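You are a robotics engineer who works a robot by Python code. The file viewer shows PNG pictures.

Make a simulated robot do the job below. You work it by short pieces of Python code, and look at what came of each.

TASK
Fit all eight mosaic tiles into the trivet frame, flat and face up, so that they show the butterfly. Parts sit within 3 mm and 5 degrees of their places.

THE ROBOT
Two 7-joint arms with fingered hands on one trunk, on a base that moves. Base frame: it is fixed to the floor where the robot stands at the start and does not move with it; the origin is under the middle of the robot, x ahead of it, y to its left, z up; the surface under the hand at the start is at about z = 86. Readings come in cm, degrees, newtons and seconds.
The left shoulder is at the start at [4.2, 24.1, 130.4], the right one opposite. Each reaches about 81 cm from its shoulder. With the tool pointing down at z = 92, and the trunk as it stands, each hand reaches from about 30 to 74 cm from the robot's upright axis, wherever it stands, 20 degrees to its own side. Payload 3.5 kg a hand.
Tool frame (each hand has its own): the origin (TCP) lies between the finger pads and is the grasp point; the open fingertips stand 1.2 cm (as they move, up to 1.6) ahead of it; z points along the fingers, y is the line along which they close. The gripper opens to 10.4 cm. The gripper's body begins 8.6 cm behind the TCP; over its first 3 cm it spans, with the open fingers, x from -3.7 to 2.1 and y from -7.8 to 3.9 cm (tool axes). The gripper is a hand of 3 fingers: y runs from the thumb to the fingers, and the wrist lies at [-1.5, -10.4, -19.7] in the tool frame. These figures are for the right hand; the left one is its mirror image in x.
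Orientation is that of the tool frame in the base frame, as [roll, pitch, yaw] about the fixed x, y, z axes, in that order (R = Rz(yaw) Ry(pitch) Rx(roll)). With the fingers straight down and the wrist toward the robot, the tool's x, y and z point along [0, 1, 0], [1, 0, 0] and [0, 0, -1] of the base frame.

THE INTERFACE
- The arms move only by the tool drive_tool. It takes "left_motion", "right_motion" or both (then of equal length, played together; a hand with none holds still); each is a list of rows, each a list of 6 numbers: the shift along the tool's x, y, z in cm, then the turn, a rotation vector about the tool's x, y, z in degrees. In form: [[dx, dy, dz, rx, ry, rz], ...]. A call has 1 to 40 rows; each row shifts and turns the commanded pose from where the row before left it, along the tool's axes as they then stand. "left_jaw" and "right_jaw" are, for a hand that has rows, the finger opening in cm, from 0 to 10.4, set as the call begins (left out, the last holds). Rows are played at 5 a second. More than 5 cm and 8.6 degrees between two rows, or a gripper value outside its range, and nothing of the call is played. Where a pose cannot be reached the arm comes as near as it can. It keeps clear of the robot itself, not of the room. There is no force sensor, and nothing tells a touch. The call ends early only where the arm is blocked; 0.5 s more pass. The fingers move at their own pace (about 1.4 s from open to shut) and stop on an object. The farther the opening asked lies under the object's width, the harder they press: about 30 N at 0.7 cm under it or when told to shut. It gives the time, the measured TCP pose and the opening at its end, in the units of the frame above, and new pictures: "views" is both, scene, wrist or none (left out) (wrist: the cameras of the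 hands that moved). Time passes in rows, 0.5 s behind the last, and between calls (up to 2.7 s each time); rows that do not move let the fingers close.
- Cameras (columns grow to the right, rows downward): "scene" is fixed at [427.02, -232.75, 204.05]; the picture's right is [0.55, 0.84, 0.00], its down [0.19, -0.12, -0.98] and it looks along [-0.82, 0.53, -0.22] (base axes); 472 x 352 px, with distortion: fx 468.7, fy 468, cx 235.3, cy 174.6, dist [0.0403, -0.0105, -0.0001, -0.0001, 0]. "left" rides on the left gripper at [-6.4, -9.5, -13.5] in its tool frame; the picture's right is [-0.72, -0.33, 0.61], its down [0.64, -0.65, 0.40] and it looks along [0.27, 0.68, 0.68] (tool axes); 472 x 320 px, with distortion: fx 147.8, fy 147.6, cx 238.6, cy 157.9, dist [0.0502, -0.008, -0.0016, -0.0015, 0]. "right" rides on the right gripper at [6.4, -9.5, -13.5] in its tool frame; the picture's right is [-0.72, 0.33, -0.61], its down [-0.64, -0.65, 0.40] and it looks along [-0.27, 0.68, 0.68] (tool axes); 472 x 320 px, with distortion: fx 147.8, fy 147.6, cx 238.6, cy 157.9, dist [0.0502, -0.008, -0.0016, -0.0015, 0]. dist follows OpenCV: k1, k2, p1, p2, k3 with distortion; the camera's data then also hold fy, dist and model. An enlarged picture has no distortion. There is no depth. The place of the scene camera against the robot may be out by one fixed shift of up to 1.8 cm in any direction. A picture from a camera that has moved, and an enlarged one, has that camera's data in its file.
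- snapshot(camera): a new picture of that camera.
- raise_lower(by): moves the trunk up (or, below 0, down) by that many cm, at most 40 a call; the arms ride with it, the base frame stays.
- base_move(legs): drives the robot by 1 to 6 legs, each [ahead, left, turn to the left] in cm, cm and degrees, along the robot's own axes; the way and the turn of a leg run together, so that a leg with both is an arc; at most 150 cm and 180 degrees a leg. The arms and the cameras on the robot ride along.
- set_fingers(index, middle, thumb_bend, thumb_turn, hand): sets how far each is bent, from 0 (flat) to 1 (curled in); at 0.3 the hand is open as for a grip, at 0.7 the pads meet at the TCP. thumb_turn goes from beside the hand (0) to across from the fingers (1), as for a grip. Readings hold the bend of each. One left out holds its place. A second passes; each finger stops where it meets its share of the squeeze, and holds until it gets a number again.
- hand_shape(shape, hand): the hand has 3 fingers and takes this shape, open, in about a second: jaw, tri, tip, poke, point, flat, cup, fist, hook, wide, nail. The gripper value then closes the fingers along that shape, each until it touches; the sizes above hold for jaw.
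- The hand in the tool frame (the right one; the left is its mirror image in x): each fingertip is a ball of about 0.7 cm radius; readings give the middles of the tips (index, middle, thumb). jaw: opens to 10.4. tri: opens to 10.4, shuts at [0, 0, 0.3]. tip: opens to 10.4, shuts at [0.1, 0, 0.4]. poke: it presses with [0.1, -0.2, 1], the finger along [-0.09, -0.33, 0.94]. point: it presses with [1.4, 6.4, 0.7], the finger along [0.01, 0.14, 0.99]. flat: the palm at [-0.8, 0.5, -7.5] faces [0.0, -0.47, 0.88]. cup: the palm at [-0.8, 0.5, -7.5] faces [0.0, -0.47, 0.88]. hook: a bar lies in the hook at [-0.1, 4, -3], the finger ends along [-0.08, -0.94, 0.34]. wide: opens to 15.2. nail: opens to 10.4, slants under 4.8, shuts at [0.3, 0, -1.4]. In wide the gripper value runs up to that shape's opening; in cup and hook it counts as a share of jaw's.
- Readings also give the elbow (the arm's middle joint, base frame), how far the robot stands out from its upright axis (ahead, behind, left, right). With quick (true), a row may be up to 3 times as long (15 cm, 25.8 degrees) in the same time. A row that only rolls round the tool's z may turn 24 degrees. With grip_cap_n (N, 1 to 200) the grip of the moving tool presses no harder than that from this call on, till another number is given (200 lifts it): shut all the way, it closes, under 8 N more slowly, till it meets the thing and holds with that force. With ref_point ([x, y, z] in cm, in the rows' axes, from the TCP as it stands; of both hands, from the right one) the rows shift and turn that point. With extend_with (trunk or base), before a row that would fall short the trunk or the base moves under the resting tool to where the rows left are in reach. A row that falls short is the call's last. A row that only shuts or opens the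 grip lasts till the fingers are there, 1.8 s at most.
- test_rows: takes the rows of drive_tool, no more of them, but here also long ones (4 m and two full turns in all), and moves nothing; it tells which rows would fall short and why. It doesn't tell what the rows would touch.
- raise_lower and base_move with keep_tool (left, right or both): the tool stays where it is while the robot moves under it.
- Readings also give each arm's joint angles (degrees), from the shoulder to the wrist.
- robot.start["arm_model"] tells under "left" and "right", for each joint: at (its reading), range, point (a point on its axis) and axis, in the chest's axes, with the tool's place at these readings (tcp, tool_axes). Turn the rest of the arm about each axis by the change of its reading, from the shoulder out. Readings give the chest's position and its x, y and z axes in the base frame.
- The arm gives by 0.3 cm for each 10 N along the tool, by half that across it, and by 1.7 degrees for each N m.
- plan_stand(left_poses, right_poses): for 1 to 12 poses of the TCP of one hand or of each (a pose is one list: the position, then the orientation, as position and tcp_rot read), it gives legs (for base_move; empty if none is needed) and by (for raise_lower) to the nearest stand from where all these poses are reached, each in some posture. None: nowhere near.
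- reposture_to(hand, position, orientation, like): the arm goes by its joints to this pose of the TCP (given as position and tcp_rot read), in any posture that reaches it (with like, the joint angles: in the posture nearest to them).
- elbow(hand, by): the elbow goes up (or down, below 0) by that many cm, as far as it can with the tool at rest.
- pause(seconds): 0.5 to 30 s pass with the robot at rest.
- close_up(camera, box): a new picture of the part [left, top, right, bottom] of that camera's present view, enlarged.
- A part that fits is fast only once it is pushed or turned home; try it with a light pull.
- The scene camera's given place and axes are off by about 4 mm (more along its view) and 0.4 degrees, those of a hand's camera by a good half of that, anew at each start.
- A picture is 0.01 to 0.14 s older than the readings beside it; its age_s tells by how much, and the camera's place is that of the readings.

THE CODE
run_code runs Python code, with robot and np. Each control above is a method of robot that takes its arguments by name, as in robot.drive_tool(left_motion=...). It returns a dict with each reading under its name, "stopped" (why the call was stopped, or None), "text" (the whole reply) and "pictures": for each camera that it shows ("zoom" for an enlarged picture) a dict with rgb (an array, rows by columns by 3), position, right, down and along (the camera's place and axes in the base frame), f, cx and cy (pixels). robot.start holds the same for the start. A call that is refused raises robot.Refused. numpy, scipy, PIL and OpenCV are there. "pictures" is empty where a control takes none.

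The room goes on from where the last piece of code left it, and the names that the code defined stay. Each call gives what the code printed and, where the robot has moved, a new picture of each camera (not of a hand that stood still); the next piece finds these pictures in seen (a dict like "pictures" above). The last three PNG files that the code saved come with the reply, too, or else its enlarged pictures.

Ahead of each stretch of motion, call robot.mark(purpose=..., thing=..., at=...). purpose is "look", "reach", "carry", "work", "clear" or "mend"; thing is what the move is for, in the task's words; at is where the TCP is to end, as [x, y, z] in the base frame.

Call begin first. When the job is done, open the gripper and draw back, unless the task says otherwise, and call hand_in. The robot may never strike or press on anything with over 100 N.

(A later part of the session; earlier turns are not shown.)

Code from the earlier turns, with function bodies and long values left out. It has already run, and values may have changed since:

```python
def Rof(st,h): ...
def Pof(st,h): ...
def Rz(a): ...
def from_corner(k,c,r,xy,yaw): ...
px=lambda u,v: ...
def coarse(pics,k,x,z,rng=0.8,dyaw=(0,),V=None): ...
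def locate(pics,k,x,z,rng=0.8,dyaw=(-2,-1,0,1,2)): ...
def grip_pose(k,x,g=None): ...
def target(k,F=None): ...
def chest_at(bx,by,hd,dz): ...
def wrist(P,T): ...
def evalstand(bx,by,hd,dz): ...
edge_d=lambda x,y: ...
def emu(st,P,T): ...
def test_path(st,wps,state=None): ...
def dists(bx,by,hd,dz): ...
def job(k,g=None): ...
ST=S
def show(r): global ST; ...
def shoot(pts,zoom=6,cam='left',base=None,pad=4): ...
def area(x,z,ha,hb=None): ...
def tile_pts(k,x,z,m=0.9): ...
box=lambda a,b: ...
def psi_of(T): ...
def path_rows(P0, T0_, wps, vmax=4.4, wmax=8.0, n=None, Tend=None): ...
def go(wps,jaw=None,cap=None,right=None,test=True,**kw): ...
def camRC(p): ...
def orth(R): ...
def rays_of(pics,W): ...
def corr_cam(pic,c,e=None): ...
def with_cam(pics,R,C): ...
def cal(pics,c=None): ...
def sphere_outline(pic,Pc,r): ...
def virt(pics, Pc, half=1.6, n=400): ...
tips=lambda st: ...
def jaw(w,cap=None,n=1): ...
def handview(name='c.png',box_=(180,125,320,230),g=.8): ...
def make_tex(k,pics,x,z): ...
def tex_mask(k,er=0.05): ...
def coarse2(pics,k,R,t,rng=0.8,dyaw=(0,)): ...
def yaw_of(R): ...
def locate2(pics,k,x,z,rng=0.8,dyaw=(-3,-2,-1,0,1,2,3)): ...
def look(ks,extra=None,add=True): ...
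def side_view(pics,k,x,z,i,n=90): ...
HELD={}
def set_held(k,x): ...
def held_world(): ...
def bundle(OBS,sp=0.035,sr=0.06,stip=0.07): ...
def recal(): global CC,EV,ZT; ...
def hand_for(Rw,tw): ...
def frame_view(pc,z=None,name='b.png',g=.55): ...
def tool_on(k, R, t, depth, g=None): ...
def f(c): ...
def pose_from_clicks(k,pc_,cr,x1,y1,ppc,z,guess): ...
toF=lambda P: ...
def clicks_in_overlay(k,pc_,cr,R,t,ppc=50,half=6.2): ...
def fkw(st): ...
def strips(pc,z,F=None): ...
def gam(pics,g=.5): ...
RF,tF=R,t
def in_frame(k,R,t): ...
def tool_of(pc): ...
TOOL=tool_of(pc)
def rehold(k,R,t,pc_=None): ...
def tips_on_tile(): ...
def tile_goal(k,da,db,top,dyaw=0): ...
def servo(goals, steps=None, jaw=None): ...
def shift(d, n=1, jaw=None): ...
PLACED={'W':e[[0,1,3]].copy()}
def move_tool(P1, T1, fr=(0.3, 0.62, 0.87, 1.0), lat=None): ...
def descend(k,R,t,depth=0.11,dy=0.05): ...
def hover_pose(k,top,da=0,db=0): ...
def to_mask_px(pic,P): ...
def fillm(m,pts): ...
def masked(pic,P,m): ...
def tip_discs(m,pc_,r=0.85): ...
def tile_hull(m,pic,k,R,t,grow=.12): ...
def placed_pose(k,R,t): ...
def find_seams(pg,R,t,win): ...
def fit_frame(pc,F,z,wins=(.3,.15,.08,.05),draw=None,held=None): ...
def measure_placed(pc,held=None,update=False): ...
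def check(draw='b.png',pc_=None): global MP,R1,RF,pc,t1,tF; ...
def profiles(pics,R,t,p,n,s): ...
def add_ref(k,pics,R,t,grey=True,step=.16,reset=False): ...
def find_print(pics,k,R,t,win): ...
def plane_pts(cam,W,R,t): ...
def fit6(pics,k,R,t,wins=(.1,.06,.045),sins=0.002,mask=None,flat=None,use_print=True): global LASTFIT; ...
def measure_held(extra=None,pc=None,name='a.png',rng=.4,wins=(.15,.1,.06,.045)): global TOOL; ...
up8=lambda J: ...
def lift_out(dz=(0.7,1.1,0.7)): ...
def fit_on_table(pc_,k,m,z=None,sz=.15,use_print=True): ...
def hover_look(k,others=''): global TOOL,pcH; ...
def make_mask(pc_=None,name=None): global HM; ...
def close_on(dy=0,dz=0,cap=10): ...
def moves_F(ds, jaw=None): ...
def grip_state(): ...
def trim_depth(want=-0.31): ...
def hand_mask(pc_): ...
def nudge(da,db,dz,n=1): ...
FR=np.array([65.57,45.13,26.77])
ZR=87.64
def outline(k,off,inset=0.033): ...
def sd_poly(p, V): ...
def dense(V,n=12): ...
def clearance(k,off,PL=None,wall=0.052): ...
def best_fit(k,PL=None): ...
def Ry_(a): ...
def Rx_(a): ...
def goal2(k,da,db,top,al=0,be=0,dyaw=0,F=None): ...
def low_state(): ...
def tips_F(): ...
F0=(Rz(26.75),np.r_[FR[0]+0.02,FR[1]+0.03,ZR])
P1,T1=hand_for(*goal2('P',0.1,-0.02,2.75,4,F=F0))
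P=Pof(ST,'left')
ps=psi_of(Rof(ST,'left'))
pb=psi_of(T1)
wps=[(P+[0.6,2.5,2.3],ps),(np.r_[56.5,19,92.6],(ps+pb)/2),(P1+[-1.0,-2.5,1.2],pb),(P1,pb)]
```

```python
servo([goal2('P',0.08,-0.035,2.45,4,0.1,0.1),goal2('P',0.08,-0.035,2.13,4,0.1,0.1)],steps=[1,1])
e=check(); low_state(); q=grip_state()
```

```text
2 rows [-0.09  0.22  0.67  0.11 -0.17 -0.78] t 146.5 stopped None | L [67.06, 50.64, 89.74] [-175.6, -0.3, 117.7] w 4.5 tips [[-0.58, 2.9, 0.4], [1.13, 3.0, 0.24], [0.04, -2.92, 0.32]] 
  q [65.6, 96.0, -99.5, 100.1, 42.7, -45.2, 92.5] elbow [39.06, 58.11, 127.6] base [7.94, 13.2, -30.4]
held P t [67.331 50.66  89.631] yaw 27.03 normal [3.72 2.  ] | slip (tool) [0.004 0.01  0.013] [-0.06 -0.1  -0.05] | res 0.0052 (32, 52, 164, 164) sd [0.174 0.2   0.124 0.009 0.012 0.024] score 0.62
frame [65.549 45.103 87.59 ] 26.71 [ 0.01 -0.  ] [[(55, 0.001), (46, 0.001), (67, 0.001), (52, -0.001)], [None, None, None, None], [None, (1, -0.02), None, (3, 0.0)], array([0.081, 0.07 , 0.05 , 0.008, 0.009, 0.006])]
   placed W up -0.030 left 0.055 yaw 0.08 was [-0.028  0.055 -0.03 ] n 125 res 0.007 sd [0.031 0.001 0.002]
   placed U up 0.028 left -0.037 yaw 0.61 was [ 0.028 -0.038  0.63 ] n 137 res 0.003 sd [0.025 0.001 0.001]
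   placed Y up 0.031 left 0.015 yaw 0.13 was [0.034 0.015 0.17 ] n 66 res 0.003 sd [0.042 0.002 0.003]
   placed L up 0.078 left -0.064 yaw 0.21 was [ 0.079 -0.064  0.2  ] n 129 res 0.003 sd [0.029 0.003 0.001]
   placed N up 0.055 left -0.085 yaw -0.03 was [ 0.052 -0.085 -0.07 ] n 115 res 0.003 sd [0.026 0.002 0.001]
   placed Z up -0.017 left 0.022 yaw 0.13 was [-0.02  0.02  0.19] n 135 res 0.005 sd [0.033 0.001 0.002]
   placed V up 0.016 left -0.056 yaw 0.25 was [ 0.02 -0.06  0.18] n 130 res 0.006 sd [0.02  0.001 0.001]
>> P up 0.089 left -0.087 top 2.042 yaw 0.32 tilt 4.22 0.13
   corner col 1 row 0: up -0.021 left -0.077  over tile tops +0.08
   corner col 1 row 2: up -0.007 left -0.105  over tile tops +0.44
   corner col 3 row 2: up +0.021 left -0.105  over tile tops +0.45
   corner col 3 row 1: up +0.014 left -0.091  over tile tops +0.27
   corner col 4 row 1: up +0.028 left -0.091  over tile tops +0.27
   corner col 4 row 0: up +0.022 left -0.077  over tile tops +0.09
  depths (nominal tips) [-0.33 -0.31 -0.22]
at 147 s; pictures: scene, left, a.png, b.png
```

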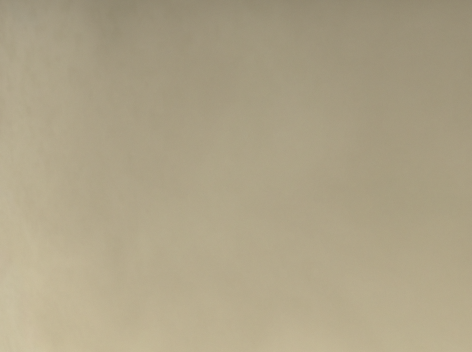

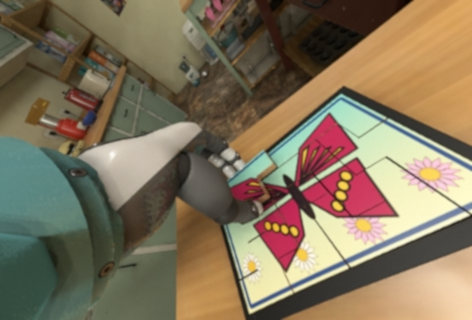

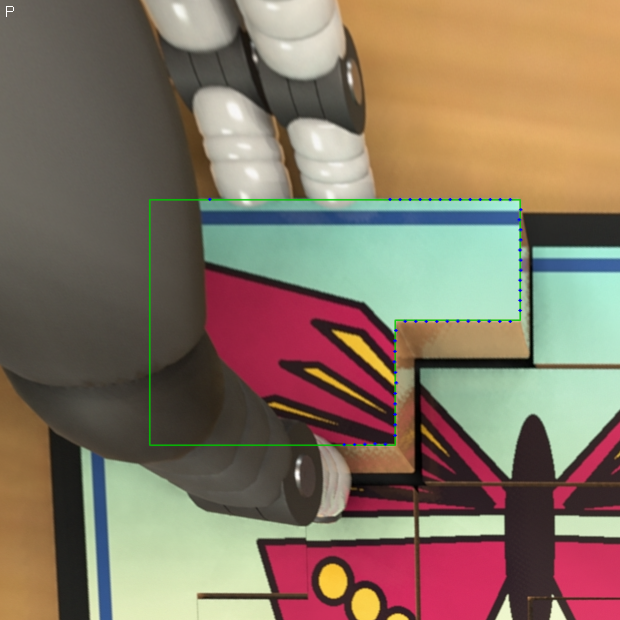

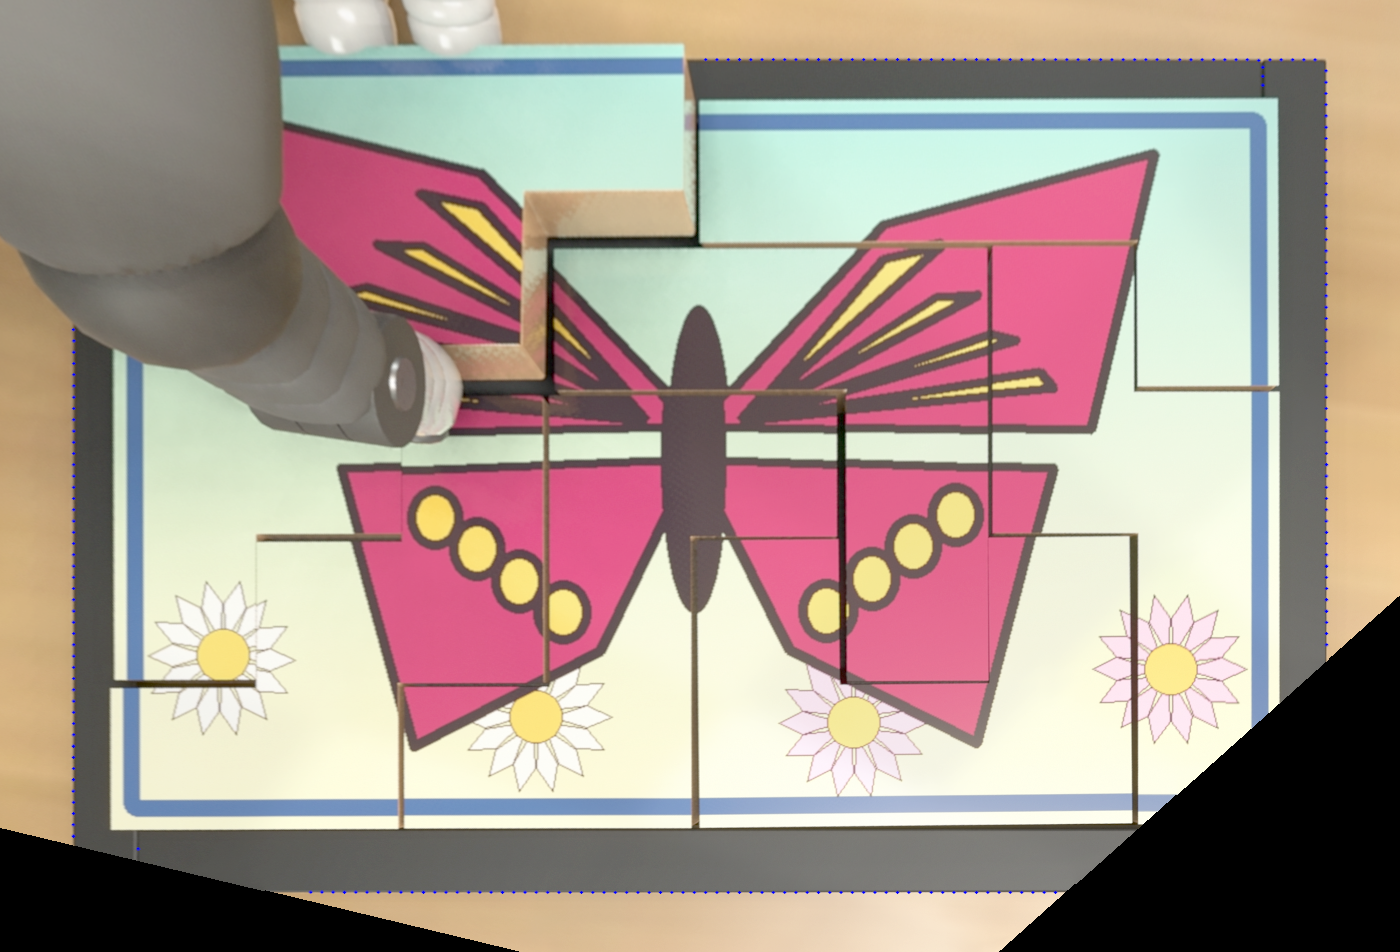

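```python
M=TOOL[1].T@RF
rows=[[float(v) for v in M@np.array(d)]+[0,0,0] for d in [(0.02,0.06,-0.03),(0,0,-0.15),(0,0,-0.14)]]
r=robot.drive_tool(left_motion=rows); show(r)
e=check(); low_state(); q=grip_state()
```

```text
t 147.6 stopped None | L [66.97, 50.87, 89.52] [-175.6, -0.4, 117.7] w 4.5 tips [[-0.58, 2.9, 0.4], [1.13, 3.0, 0.24], [0.04, -2.92, 0.32]] 
  q [65.3, 95.8, -99.8, 99.8, 42.2, -44.7, 93.1] elbow [39.41, 58.01, 127.66] base [7.94, 13.2, -30.4]
held P t [67.385 50.79  89.46 ] yaw 27.13 normal [3.85 2.04] | slip (tool) [-0.014 -0.022 -0.031] [0.01 0.23 0.01] | res 0.0051 (32, 52, 164, 164) sd [0.17  0.205 0.125 0.01  0.012 0.025] score 0.62
frame [65.7   45.168 87.684] 26.86 [-0.03 -0.01] [[(55, 0.002), (46, 0.001), (64, 0.001), (51, -0.002)], [None, None, None, None], [None, (1, -0.02), None, (3, 0.0)], array([0.081, 0.07 , 0.051, 0.008, 0.01 , 0.006])]
   placed W up -0.031 left 0.054 yaw 0.05 was [-0.028  0.055 -0.03 ] n 119 res 0.006 sd [0.03  0.001 0.002]
   placed U up 0.027 left -0.035 yaw 0.60 was [ 0.028 -0.038  0.63 ] n 137 res 0.003 sd [0.025 0.001 0.001]
   placed Y up 0.031 left 0.015 yaw 0.14 was [0.034 0.015 0.17 ] n 66 res 0.003 sd [0.043 0.002 0.004]
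   placed L up 0.078 left -0.064 yaw 0.19 was [ 0.079 -0.064  0.2  ] n 129 res 0.003 sd [0.029 0.003 0.001]
   placed N up 0.054 left -0.083 yaw -0.04 was [ 0.052 -0.085 -0.07 ] n 114 res 0.003 sd [0.026 0.002 0.001]
   placed Z up -0.019 left 0.022 yaw 0.13 was [-0.02  0.02  0.19] n 133 res 0.005 sd [0.032 0.001 0.002]
   placed V up 0.015 left -0.056 yaw 0.24 was [ 0.02 -0.06  0.18] n 121 res 0.006 sd [0.02  0.002 0.001]
>> P up 0.044 left 0.004 top 1.775 yaw 0.27 tilt 4.38 0.08
   corner col 1 row 0: up -0.067 left +0.013  over tile tops -0.19
   corner col 1 row 2: up -0.052 left -0.010  over tile tops +0.19
   corner col 3 row 2: up -0.029 left -0.010  over tile tops +0.19
   corner col 3 row 1: up -0.036 left +0.002  over tile tops +0.00
   corner col 4 row 1: up -0.024 left +0.002  over tile tops +0.00
   corner col 4 row 0: up -0.031 left +0.013  over tile tops -0.18
  depths (nominal tips) [-0.35 -0.33 -0.26]
at 148 s; pictures: scene, left, a.png, b.png
```

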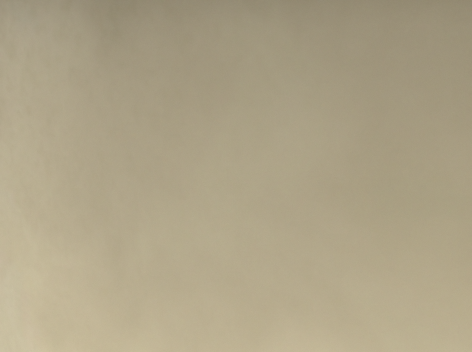

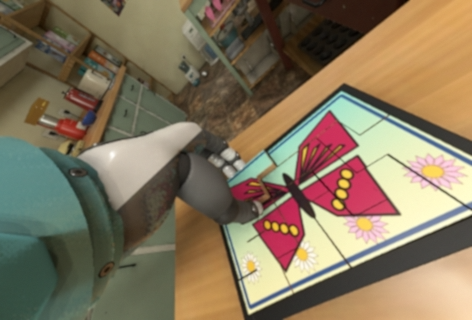

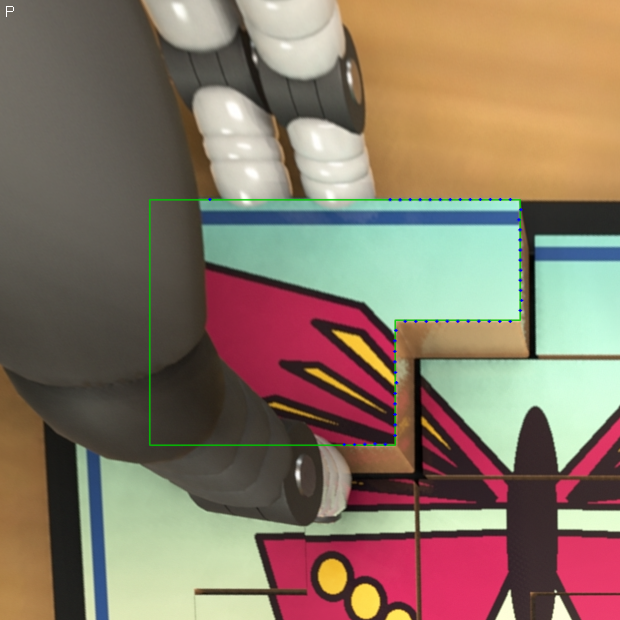

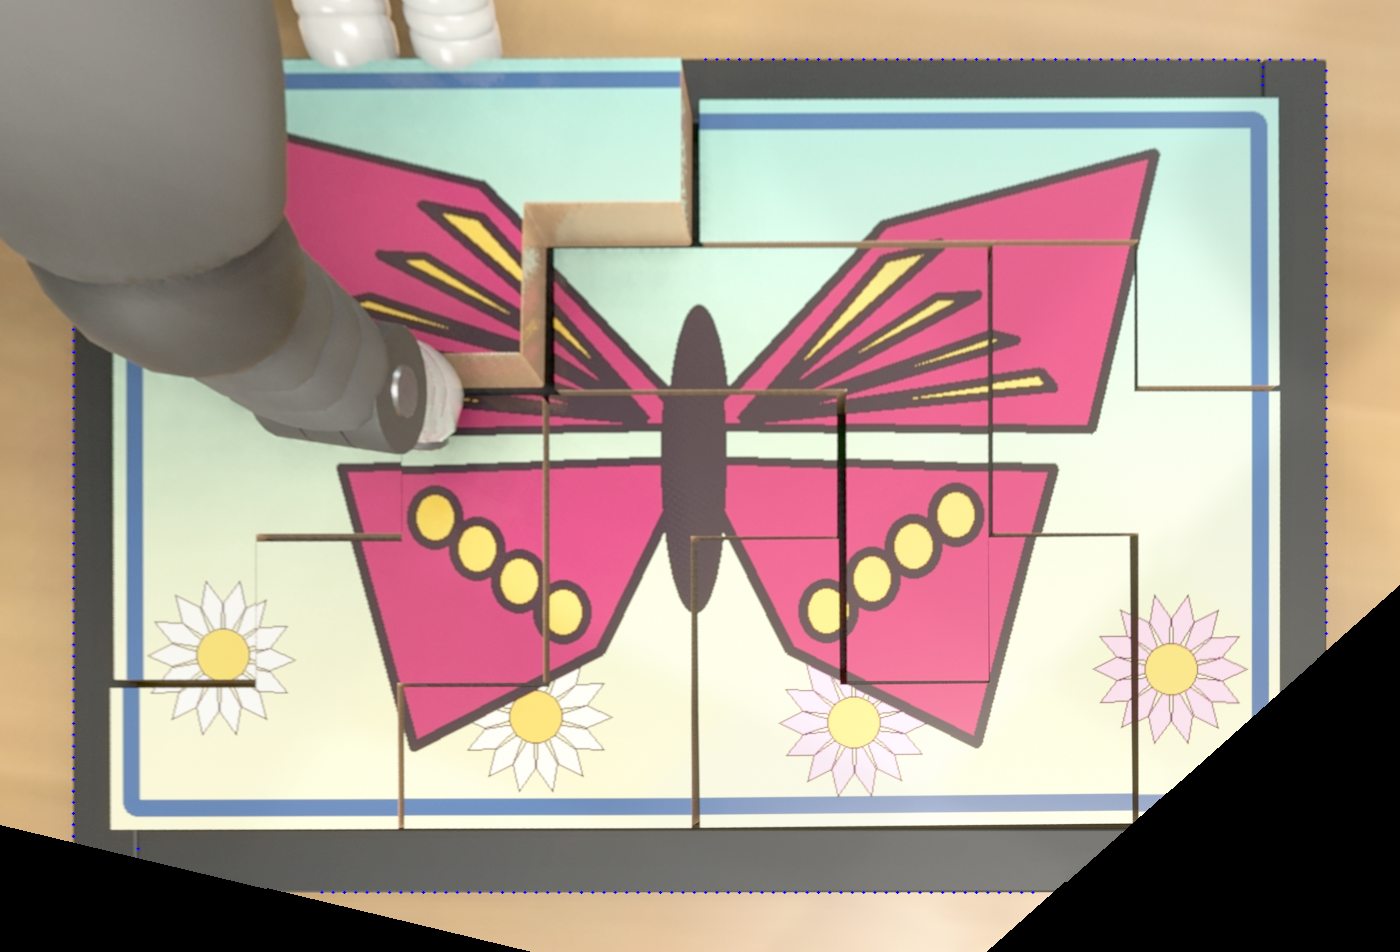

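```python
M=TOOL[1].T@RF
rows=[[float(v) for v in M@np.array(d)]+[0,0,0] for d in [(0.055,-0.025,-0.04),(0,0,-0.14)]]
r=robot.drive_tool(left_motion=rows); show(r)
e=check(); low_state(); q=grip_state()
```

```text
t 148.4 stopped None | L [67.12, 50.77, 89.24] [-175.6, -0.4, 117.7] w 4.5 tips [[-0.58, 2.9, 0.4], [1.13, 3.0, 0.24], [0.04, -2.92, 0.32]] 
  q [65.1, 95.4, -99.9, 99.3, 42.2, -44.4, 93.2] elbow [39.49, 57.96, 127.45] base [7.94, 13.2, -30.4]
held P t [67.488 50.701 89.283] yaw 27.81 normal [3.75 2.19] | slip (tool) [-0.038 -0.012 -0.008] [-0.08  0.02  0.84] | res 0.0052 (31, 53, 166, 166) sd [0.17  0.212 0.125 0.01  0.013 0.027] score 0.61
frame [65.652 45.132 87.696] 26.72 [-0.06  0.03] [[(55, 0.003), (46, -0.002), (60, 0.003), (51, -0.002)], [None, None, None, None], [None, None, None, (3, 0.0)], array([0.082, 0.071, 0.055, 0.008, 0.01 , 0.006])]
   placed W up -0.033 left 0.057 yaw 0.07 was [-0.028  0.055 -0.03 ] n 124 res 0.006 sd [0.029 0.001 0.002]
   placed U up 0.024 left -0.030 yaw 0.60 was [ 0.028 -0.038  0.63 ] n 135 res 0.004 sd [0.026 0.001 0.001]
   placed Y up 0.029 left 0.015 yaw 0.16 was [0.034 0.015 0.17 ] n 67 res 0.003 sd [0.042 0.002 0.004]
   placed L up 0.077 left -0.062 yaw 0.21 was [ 0.079 -0.064  0.2  ] n 129 res 0.003 sd [0.029 0.003 0.002]
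   placed N up 0.049 left -0.079 yaw -0.07 was [ 0.052 -0.085 -0.07 ] n 113 res 0.003 sd [0.027 0.002 0.001]
   placed Z up -0.022 left 0.028 yaw 0.10 was [-0.02  0.02  0.19] n 134 res 0.005 sd [0.032 0.001 0.002]
   placed V up 0.010 left -0.051 yaw 0.24 was [ 0.02 -0.06  0.18] n 115 res 0.006 sd [0.021 0.002 0.001]
>> P up 0.146 left -0.103 top 1.588 yaw 1.09 tilt 4.38 0.22
   corner col 1 row 0: up -0.012 left -0.065  over tile tops -0.38
   corner col 1 row 2: up +0.004 left -0.159  over tile tops -0.00
   corner col 3 row 2: up +0.099 left -0.158  over tile tops +0.01
   corner col 3 row 1: up +0.091 left -0.111  over tile tops -0.18
   corner col 4 row 1: up +0.139 left -0.110  over tile tops -0.18
   corner col 4 row 0: up +0.131 left -0.064  over tile tops -0.36
  depths (nominal tips) [-0.36 -0.34 -0.27]
at 148 s; pictures: scene, a.png, b.png
```

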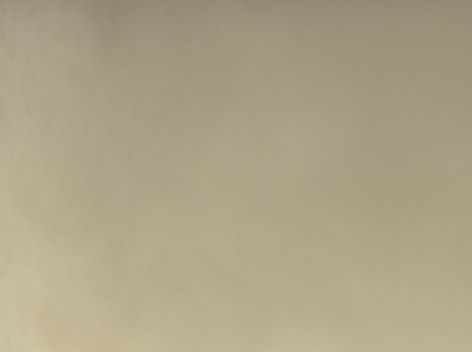

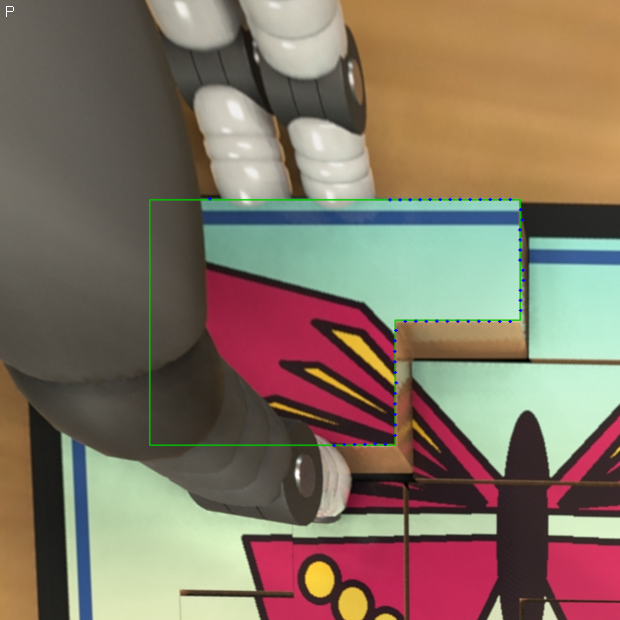

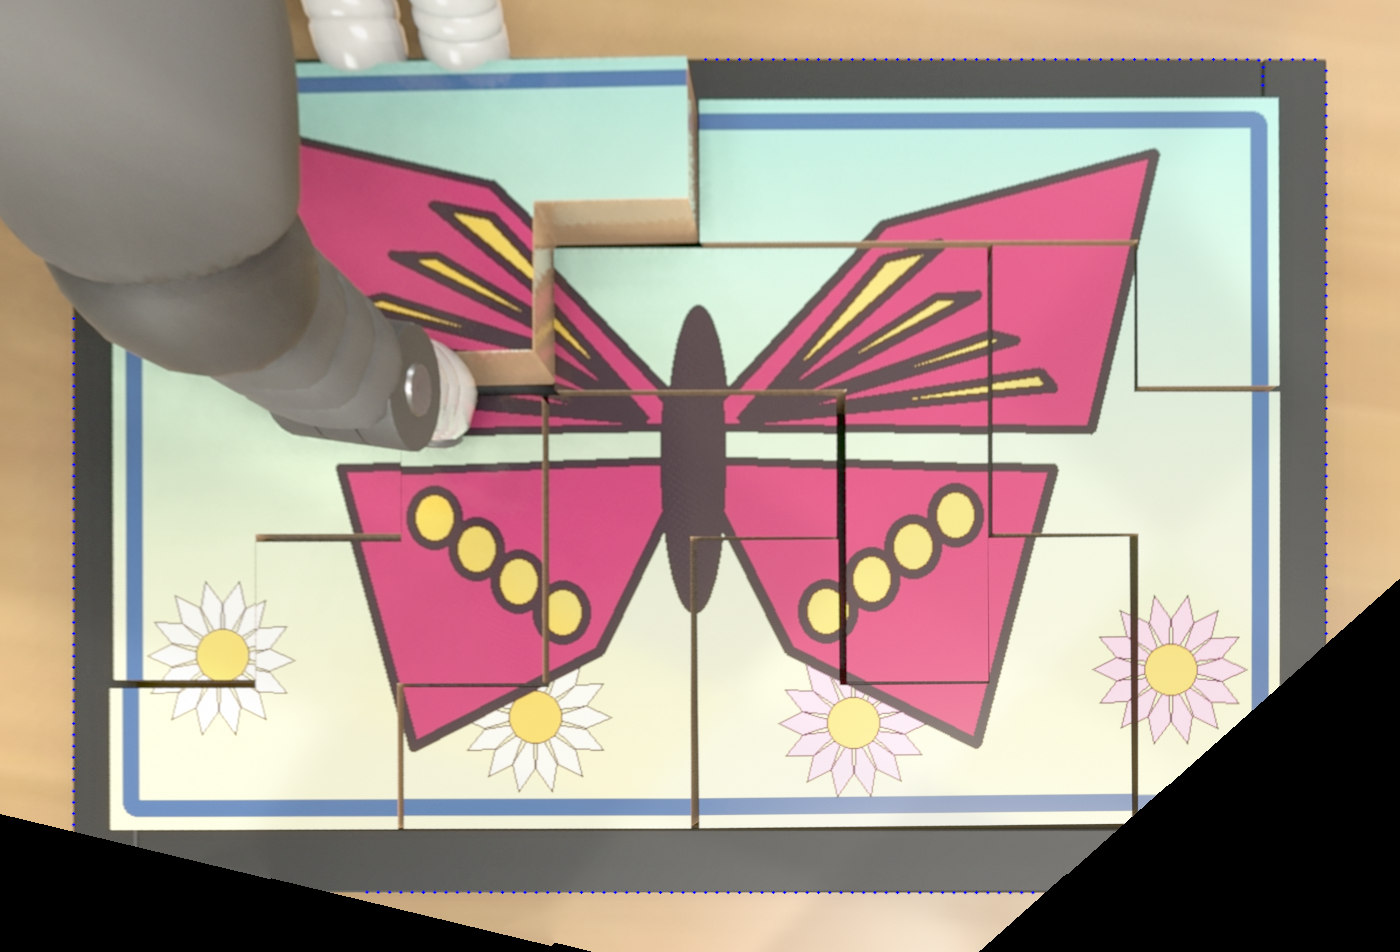

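```python
servo([goal2('P',0.09,-0.03,1.57,4.38,-0.22,0.3)],steps=[1])
e=check(); low_state(); q=grip_state()
```

```text
1 rows [ 0.08 -0.05  0.02 -0.01 -0.03  0.79] t 149.0 stopped None | L [66.92, 50.78, 89.3] [-175.6, -0.4, 116.9] w 4.47 tips [[-0.58, 2.9, 0.4], [1.13, 3.0, 0.24], [0.04, -2.92, 0.32]] 
  q [65.0, 95.8, -99.9, 99.5, 42.1, -43.8, 92.5] elbow [39.34, 58.28, 127.43] base [7.94, 13.2, -30.4]
held P t [67.347 50.896 89.228] yaw 27.11 normal [3.91 2.  ] | slip (tool) [-0.002 -0.003 -0.007] [0.08 0.03 0.05] | res 0.0049 (33, 53, 166, 166) sd [0.168 0.215 0.127 0.011 0.013 0.027] score 0.62
frame [65.627 45.253 87.579] 26.73 [-0.02 -0.02] [[(55, 0.001), (45, 0.0), (63, 0.001), (51, -0.003)], [None, None, None, None], [None, (1, -0.027), None, (3, 0.009)], array([0.082, 0.07 , 0.053, 0.008, 0.01 , 0.006])]
   placed W up -0.034 left 0.052 yaw 0.05 was [-0.028  0.055 -0.03 ] n 119 res 0.006 sd [0.031 0.001 0.002]
   placed U up 0.026 left -0.038 yaw 0.61 was [ 0.028 -0.038  0.63 ] n 135 res 0.003 sd [0.026 0.001 0.001]
   placed Y up 0.028 left 0.015 yaw 0.18 was [0.034 0.015 0.17 ] n 66 res 0.003 sd [0.042 0.002 0.003]
   placed L up 0.076 left -0.063 yaw 0.20 was [ 0.079 -0.064  0.2  ] n 129 res 0.003 sd [0.029 0.003 0.002]
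   placed N up 0.051 left -0.083 yaw -0.03 was [ 0.052 -0.085 -0.07 ] n 113 res 0.003 sd [0.027 0.002 0.001]
   placed Z up -0.020 left 0.019 yaw 0.12 was [-0.02  0.02  0.19] n 132 res 0.005 sd [0.033 0.001 0.002]
   placed V up 0.012 left -0.056 yaw 0.25 was [ 0.02 -0.06  0.18] n 117 res 0.006 sd [0.02  0.002 0.001]
>> P up 0.075 left 0.016 top 1.647 yaw 0.38 tilt 4.42 0.03
   corner col 1 row 0: up -0.042 left +0.030  over tile tops -0.32
   corner col 1 row 2: up -0.027 left -0.002  over tile tops +0.06
   corner col 3 row 2: up +0.005 left -0.002  over tile tops +0.06
   corner col 3 row 1: up -0.002 left +0.015  over tile tops -0.13
   corner col 4 row 1: up +0.014 left +0.015  over tile tops -0.13
   corner col 4 row 0: up +0.007 left +0.031  over tile tops -0.32
  depths (nominal tips) [-0.36 -0.35 -0.28]
at 149 s; pictures: scene, a.png, b.png
```

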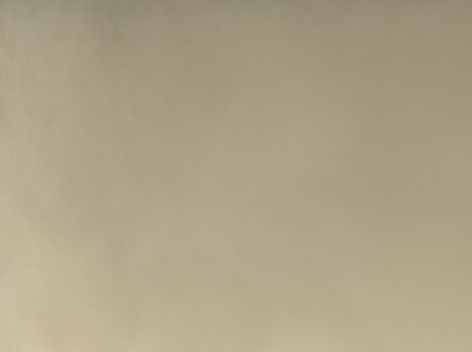

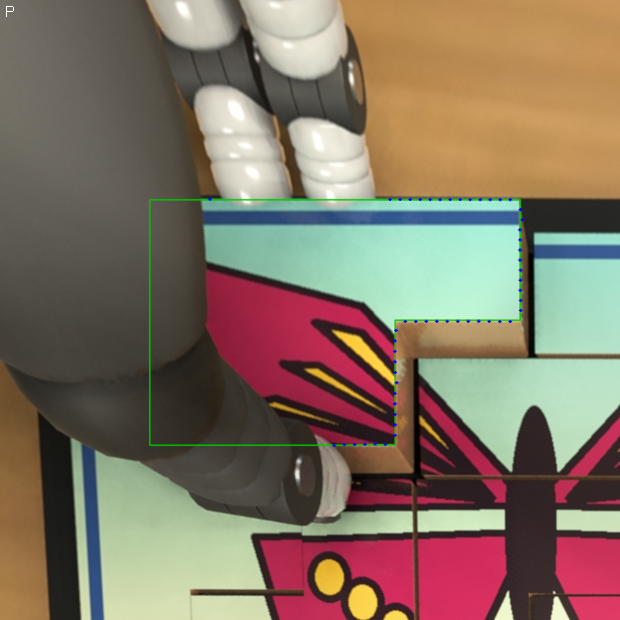

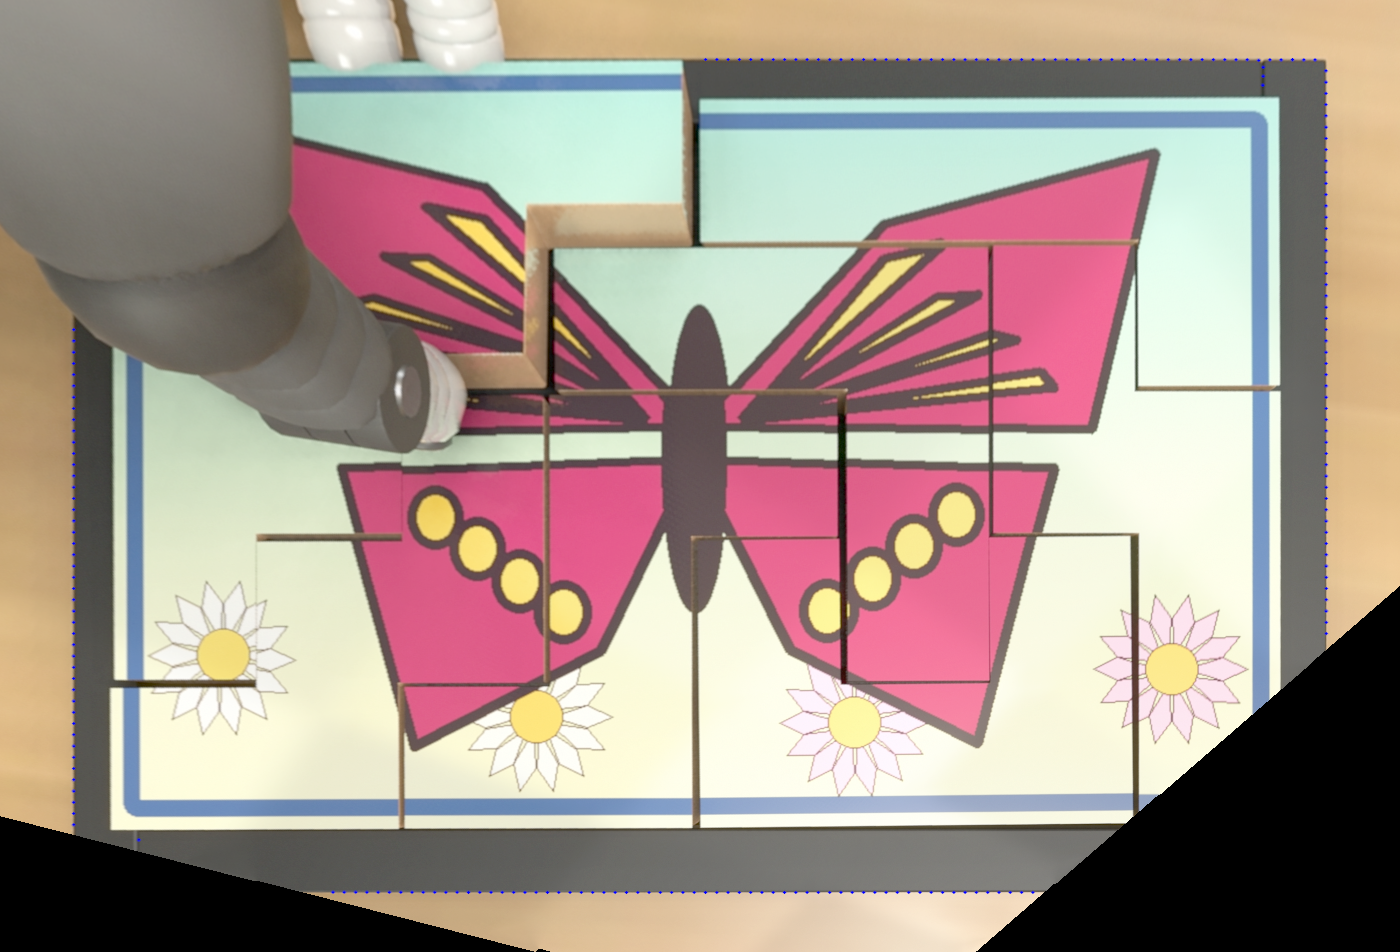

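```python
P=Pof(ST,'left'); robot.mark(purpose='clear',thing='let go of mosaic tile P',at=[float(v) for v in P])
moves_F([(0.01,-0.02,-0.02)],jaw=5.7)
Rg,tg=goal2('P',0.02,0.0,0.68,0,0,0.3); HELD.update(R=TOOL[1].T@Rg,t=TOOL[1].T@(tg-TOOL[0]))
e=check(); low_state()
```

```text
t 150.2 stopped None | L [66.96, 50.8, 89.3] [-175.6, -0.4, 116.9] w 5.55 tips [[-0.58, 3.5, 0.43], [1.09, 3.47, 0.42], [0.0, -3.58, 0.29]] 
  q [64.9, 95.7, -100.0, 99.3, 41.9, -43.6, 92.7] elbow [39.39, 57.9, 127.46] base [7.94, 13.2, -30.4]
held P t [67.251 50.669 88.366] yaw 26.52 normal [-0.03 -0.17] | slip (tool) [-0.048 -0.1   -0.092] [ 0.18 -0.19 -0.46] | res 0.006 (58, 74, 196, 196) sd [0.185 0.221 0.122 0.008 0.01  0.022] score 0.66
frame [65.62  45.161 87.683] 26.7 [0.03 0.02] [[(75, 0.0), (45, -0.0), (62, 0.001), (51, -0.001)], [None, None, None, None], [None, None, None, (3, 0.0)], array([0.079, 0.07 , 0.053, 0.008, 0.01 , 0.006])]
   placed W up -0.030 left 0.055 yaw 0.03 was [-0.028  0.055 -0.03 ] n 114 res 0.006 sd [0.031 0.001 0.002]
   placed U up 0.029 left -0.038 yaw 0.63 was [ 0.028 -0.038  0.63 ] n 135 res 0.004 sd [0.026 0.001 0.001]
   placed Y up 0.025 left 0.012 yaw 0.05 was [0.034 0.015 0.17 ] n 64 res 0.002 sd [0.046 0.002 0.004]
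   placed L up 0.078 left -0.063 yaw 0.23 was [ 0.079 -0.064  0.2  ] n 128 res 0.003 sd [0.029 0.003 0.002]
   placed N up 0.056 left -0.086 yaw -0.01 was [ 0.052 -0.085 -0.07 ] n 113 res 0.004 sd [0.027 0.002 0.001]
   placed Z up -0.017 left 0.022 yaw 0.12 was [-0.02  0.02  0.19] n 130 res 0.005 sd [0.033 0.001 0.002]
   placed V up 0.011 left -0.056 yaw 0.30 was [ 0.02 -0.06  0.18] n 115 res 0.006 sd [0.023 0.002 0.001]
>> P up -0.068 left -0.062 top 0.686 yaw -0.18 tilt -0.14 -0.14
   corner col 1 row 0: up -0.055 left -0.067  over tile tops -1.10
   corner col 1 row 2: up -0.055 left -0.051  over tile tops -1.11
   corner col 3 row 2: up -0.071 left -0.051  over tile tops -1.12
   corner col 3 row 1: up -0.071 left -0.059  over tile tops -1.11
   corner col 4 row 1: up -0.079 left -0.059  over tile tops -1.12
   corner col 4 row 0: up -0.079 left -0.067  over tile tops -1.11
at 150 s; pictures: scene, left, a.png, b.png
```

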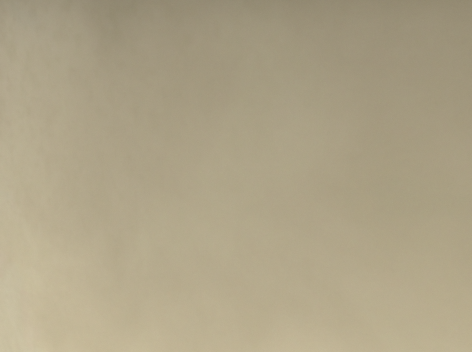

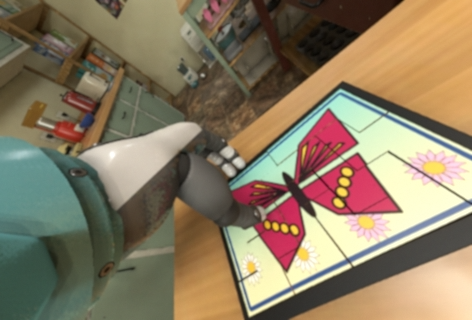

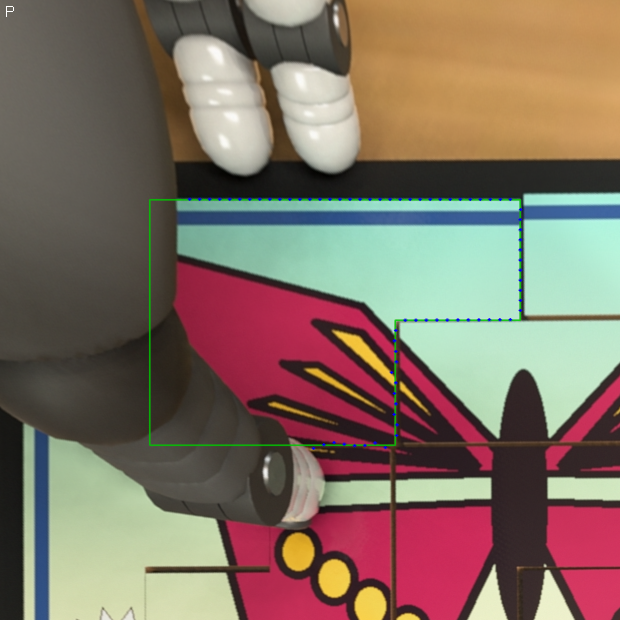

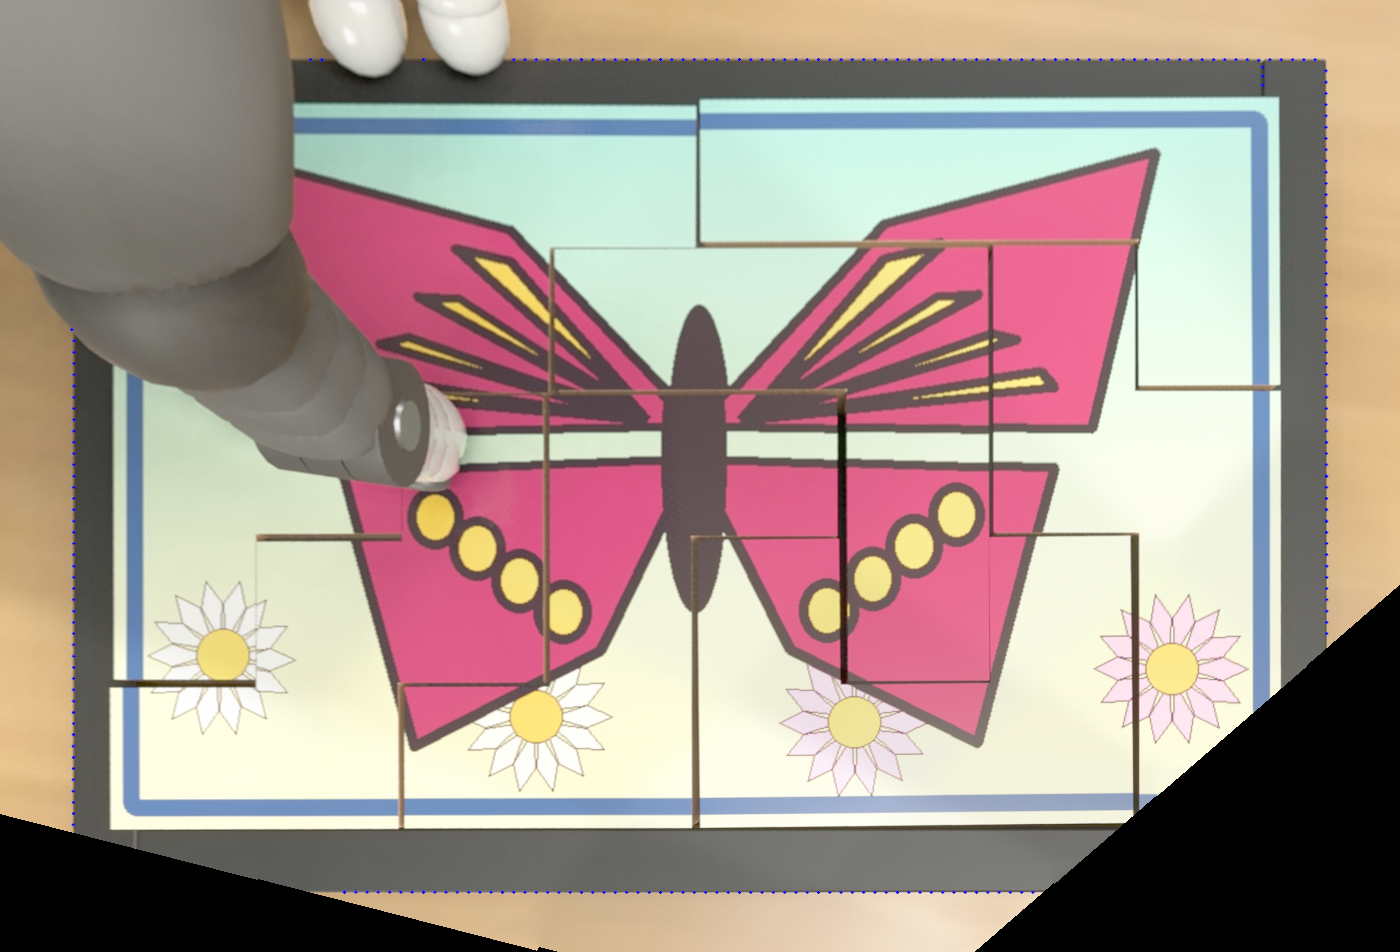

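```python
PLACED['P']=np.array([-0.03,-0.04,-0.18])
P=Pof(ST,'left'); ps=psi_of(Rof(ST,'left')); E=np.array([57.5,55.0,100.0])
robot.mark(purpose='clear',thing='the finished mosaic in the trivet frame',at=[float(v) for v in E])
go([(P+[0,0,1.2],ps),(P+[-1.0,0.5,4.5],ps),(E,ps)],jaw=10.4)
make_mask(None)
pc=cal(shoot(area(FR,ZR,8.5,12.5))); TOOL=tool_of(pc)
RF,tF,info=fit_frame(pc,FR,ZR,draw='b.png')
print('frame',tF.round(3),yaw_of(RF).round(2),np.degrees(RF[:2,2]).round(2),info)
MP=measure_placed(pc)
```

```text
6 rows t 151.9 stopped None | L [57.56, 54.97, 99.86] [179.9, 0.2, 116.8] w 9.64 tips [[-0.59, 5.74, 0.14], [1.11, 5.75, 0.36], [0.03, -6.04, 0.21]] 
  q [72.0, 125.7, -98.5, 125.6, 41.5, -47.5, 84.0] elbow [25.35, 61.36, 133.35] base [7.94, 13.2, -30.4]
frame [65.605 45.059 87.639] 26.74 [-0.02  0.01] [[(110, 0.0), (73, 0.01), None, (66, -0.002)], [None, None, None, None], [None, (8, -0.02), None, (5, 0.001)], array([0.071, 0.064, 0.041, 0.012, 0.008, 0.011])]
   placed W up -0.021 left 0.062 yaw 0.05 was [-0.028  0.055 -0.03 ] n 132 res 0.004 sd [0.027 0.002 0.001]
   placed U up 0.033 left -0.026 yaw 0.62 was [ 0.028 -0.038  0.63 ] n 136 res 0.002 sd [0.025 0.002 0.001]
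   placed Y up 0.038 left 0.012 yaw 0.05 was [0.034 0.015 0.17 ] n 134 res 0.005 sd [0.025 0.002 0.002]
   placed L up 0.087 left -0.067 yaw 0.23 was [ 0.079 -0.064  0.2  ] n 140 res 0.003 sd [0.031 0.004 0.002]
   placed N up 0.057 left -0.083 yaw -0.05 was [ 0.052 -0.085 -0.07 ] n 137 res 0.004 sd [0.027 0.003 0.002]
   placed Z up -0.010 left 0.031 yaw 0.17 was [-0.02  0.02  0.19] n 136 res 0.003 sd [0.03  0.002 0.001]
   placed V up 0.018 left -0.044 yaw 0.30 was [ 0.02 -0.06  0.18] n 140 res 0.006 sd [0.023 0.003 0.001]
   placed P up -0.023 left -0.025 yaw -0.28 was [-0.03 -0.04 -0.18] n 114 res 0.011 sd [0.039 0.003 0.003]
at 165 s; pictures: scene, left, b.png
```

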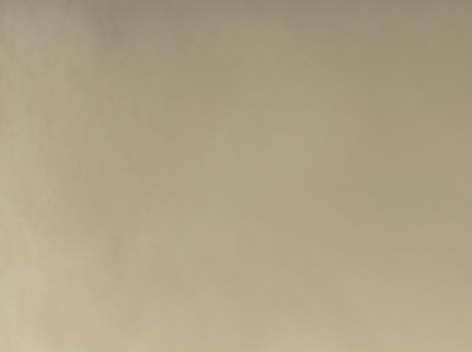

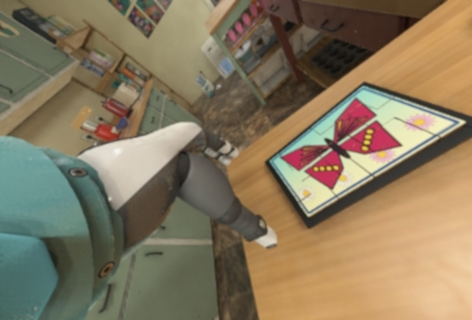

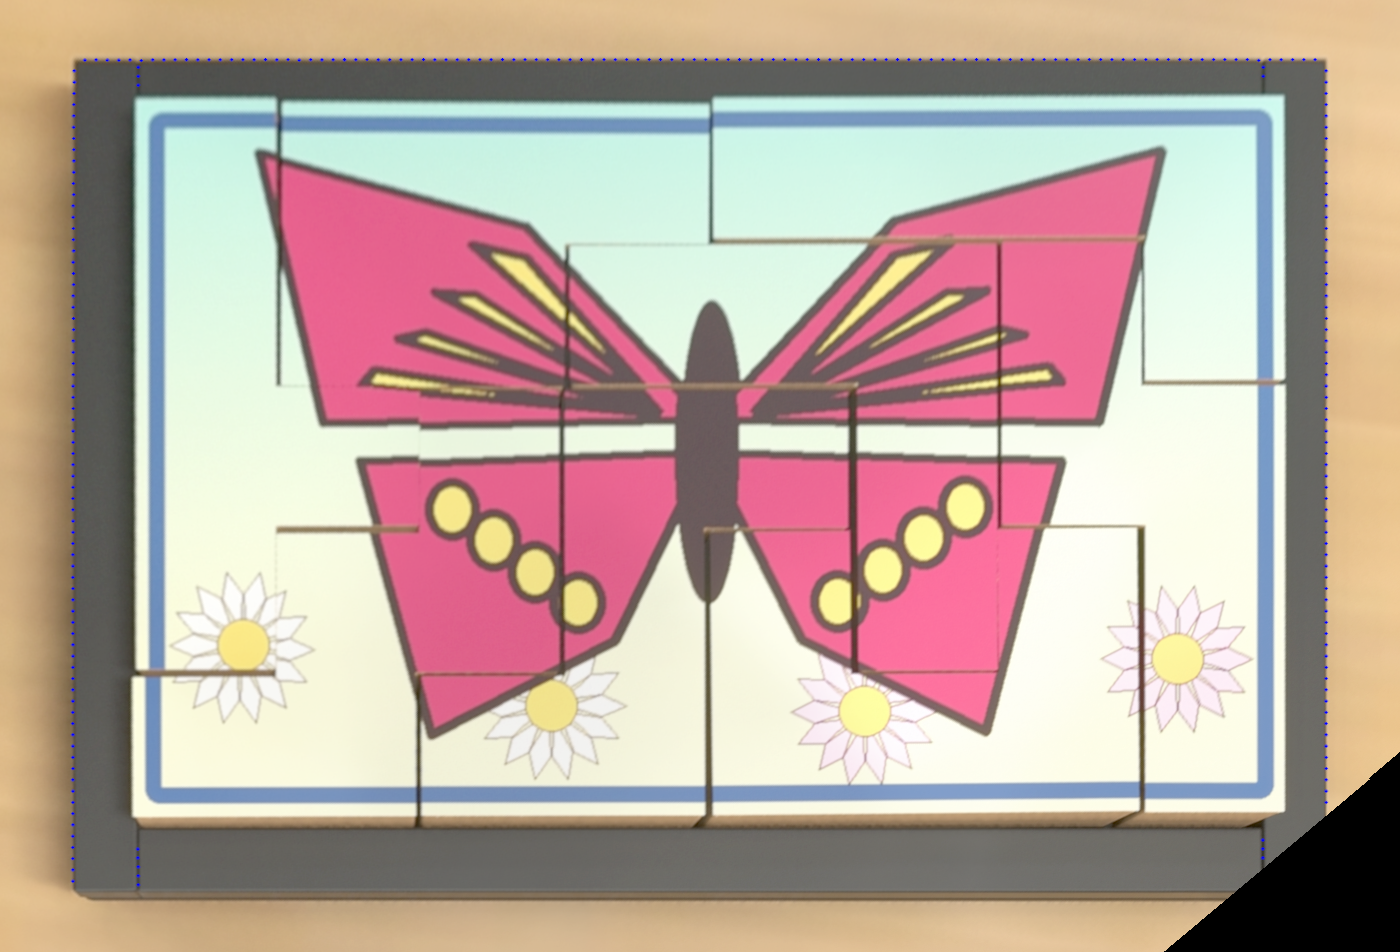

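Request:
hand_in()

```text
Handed in.
```

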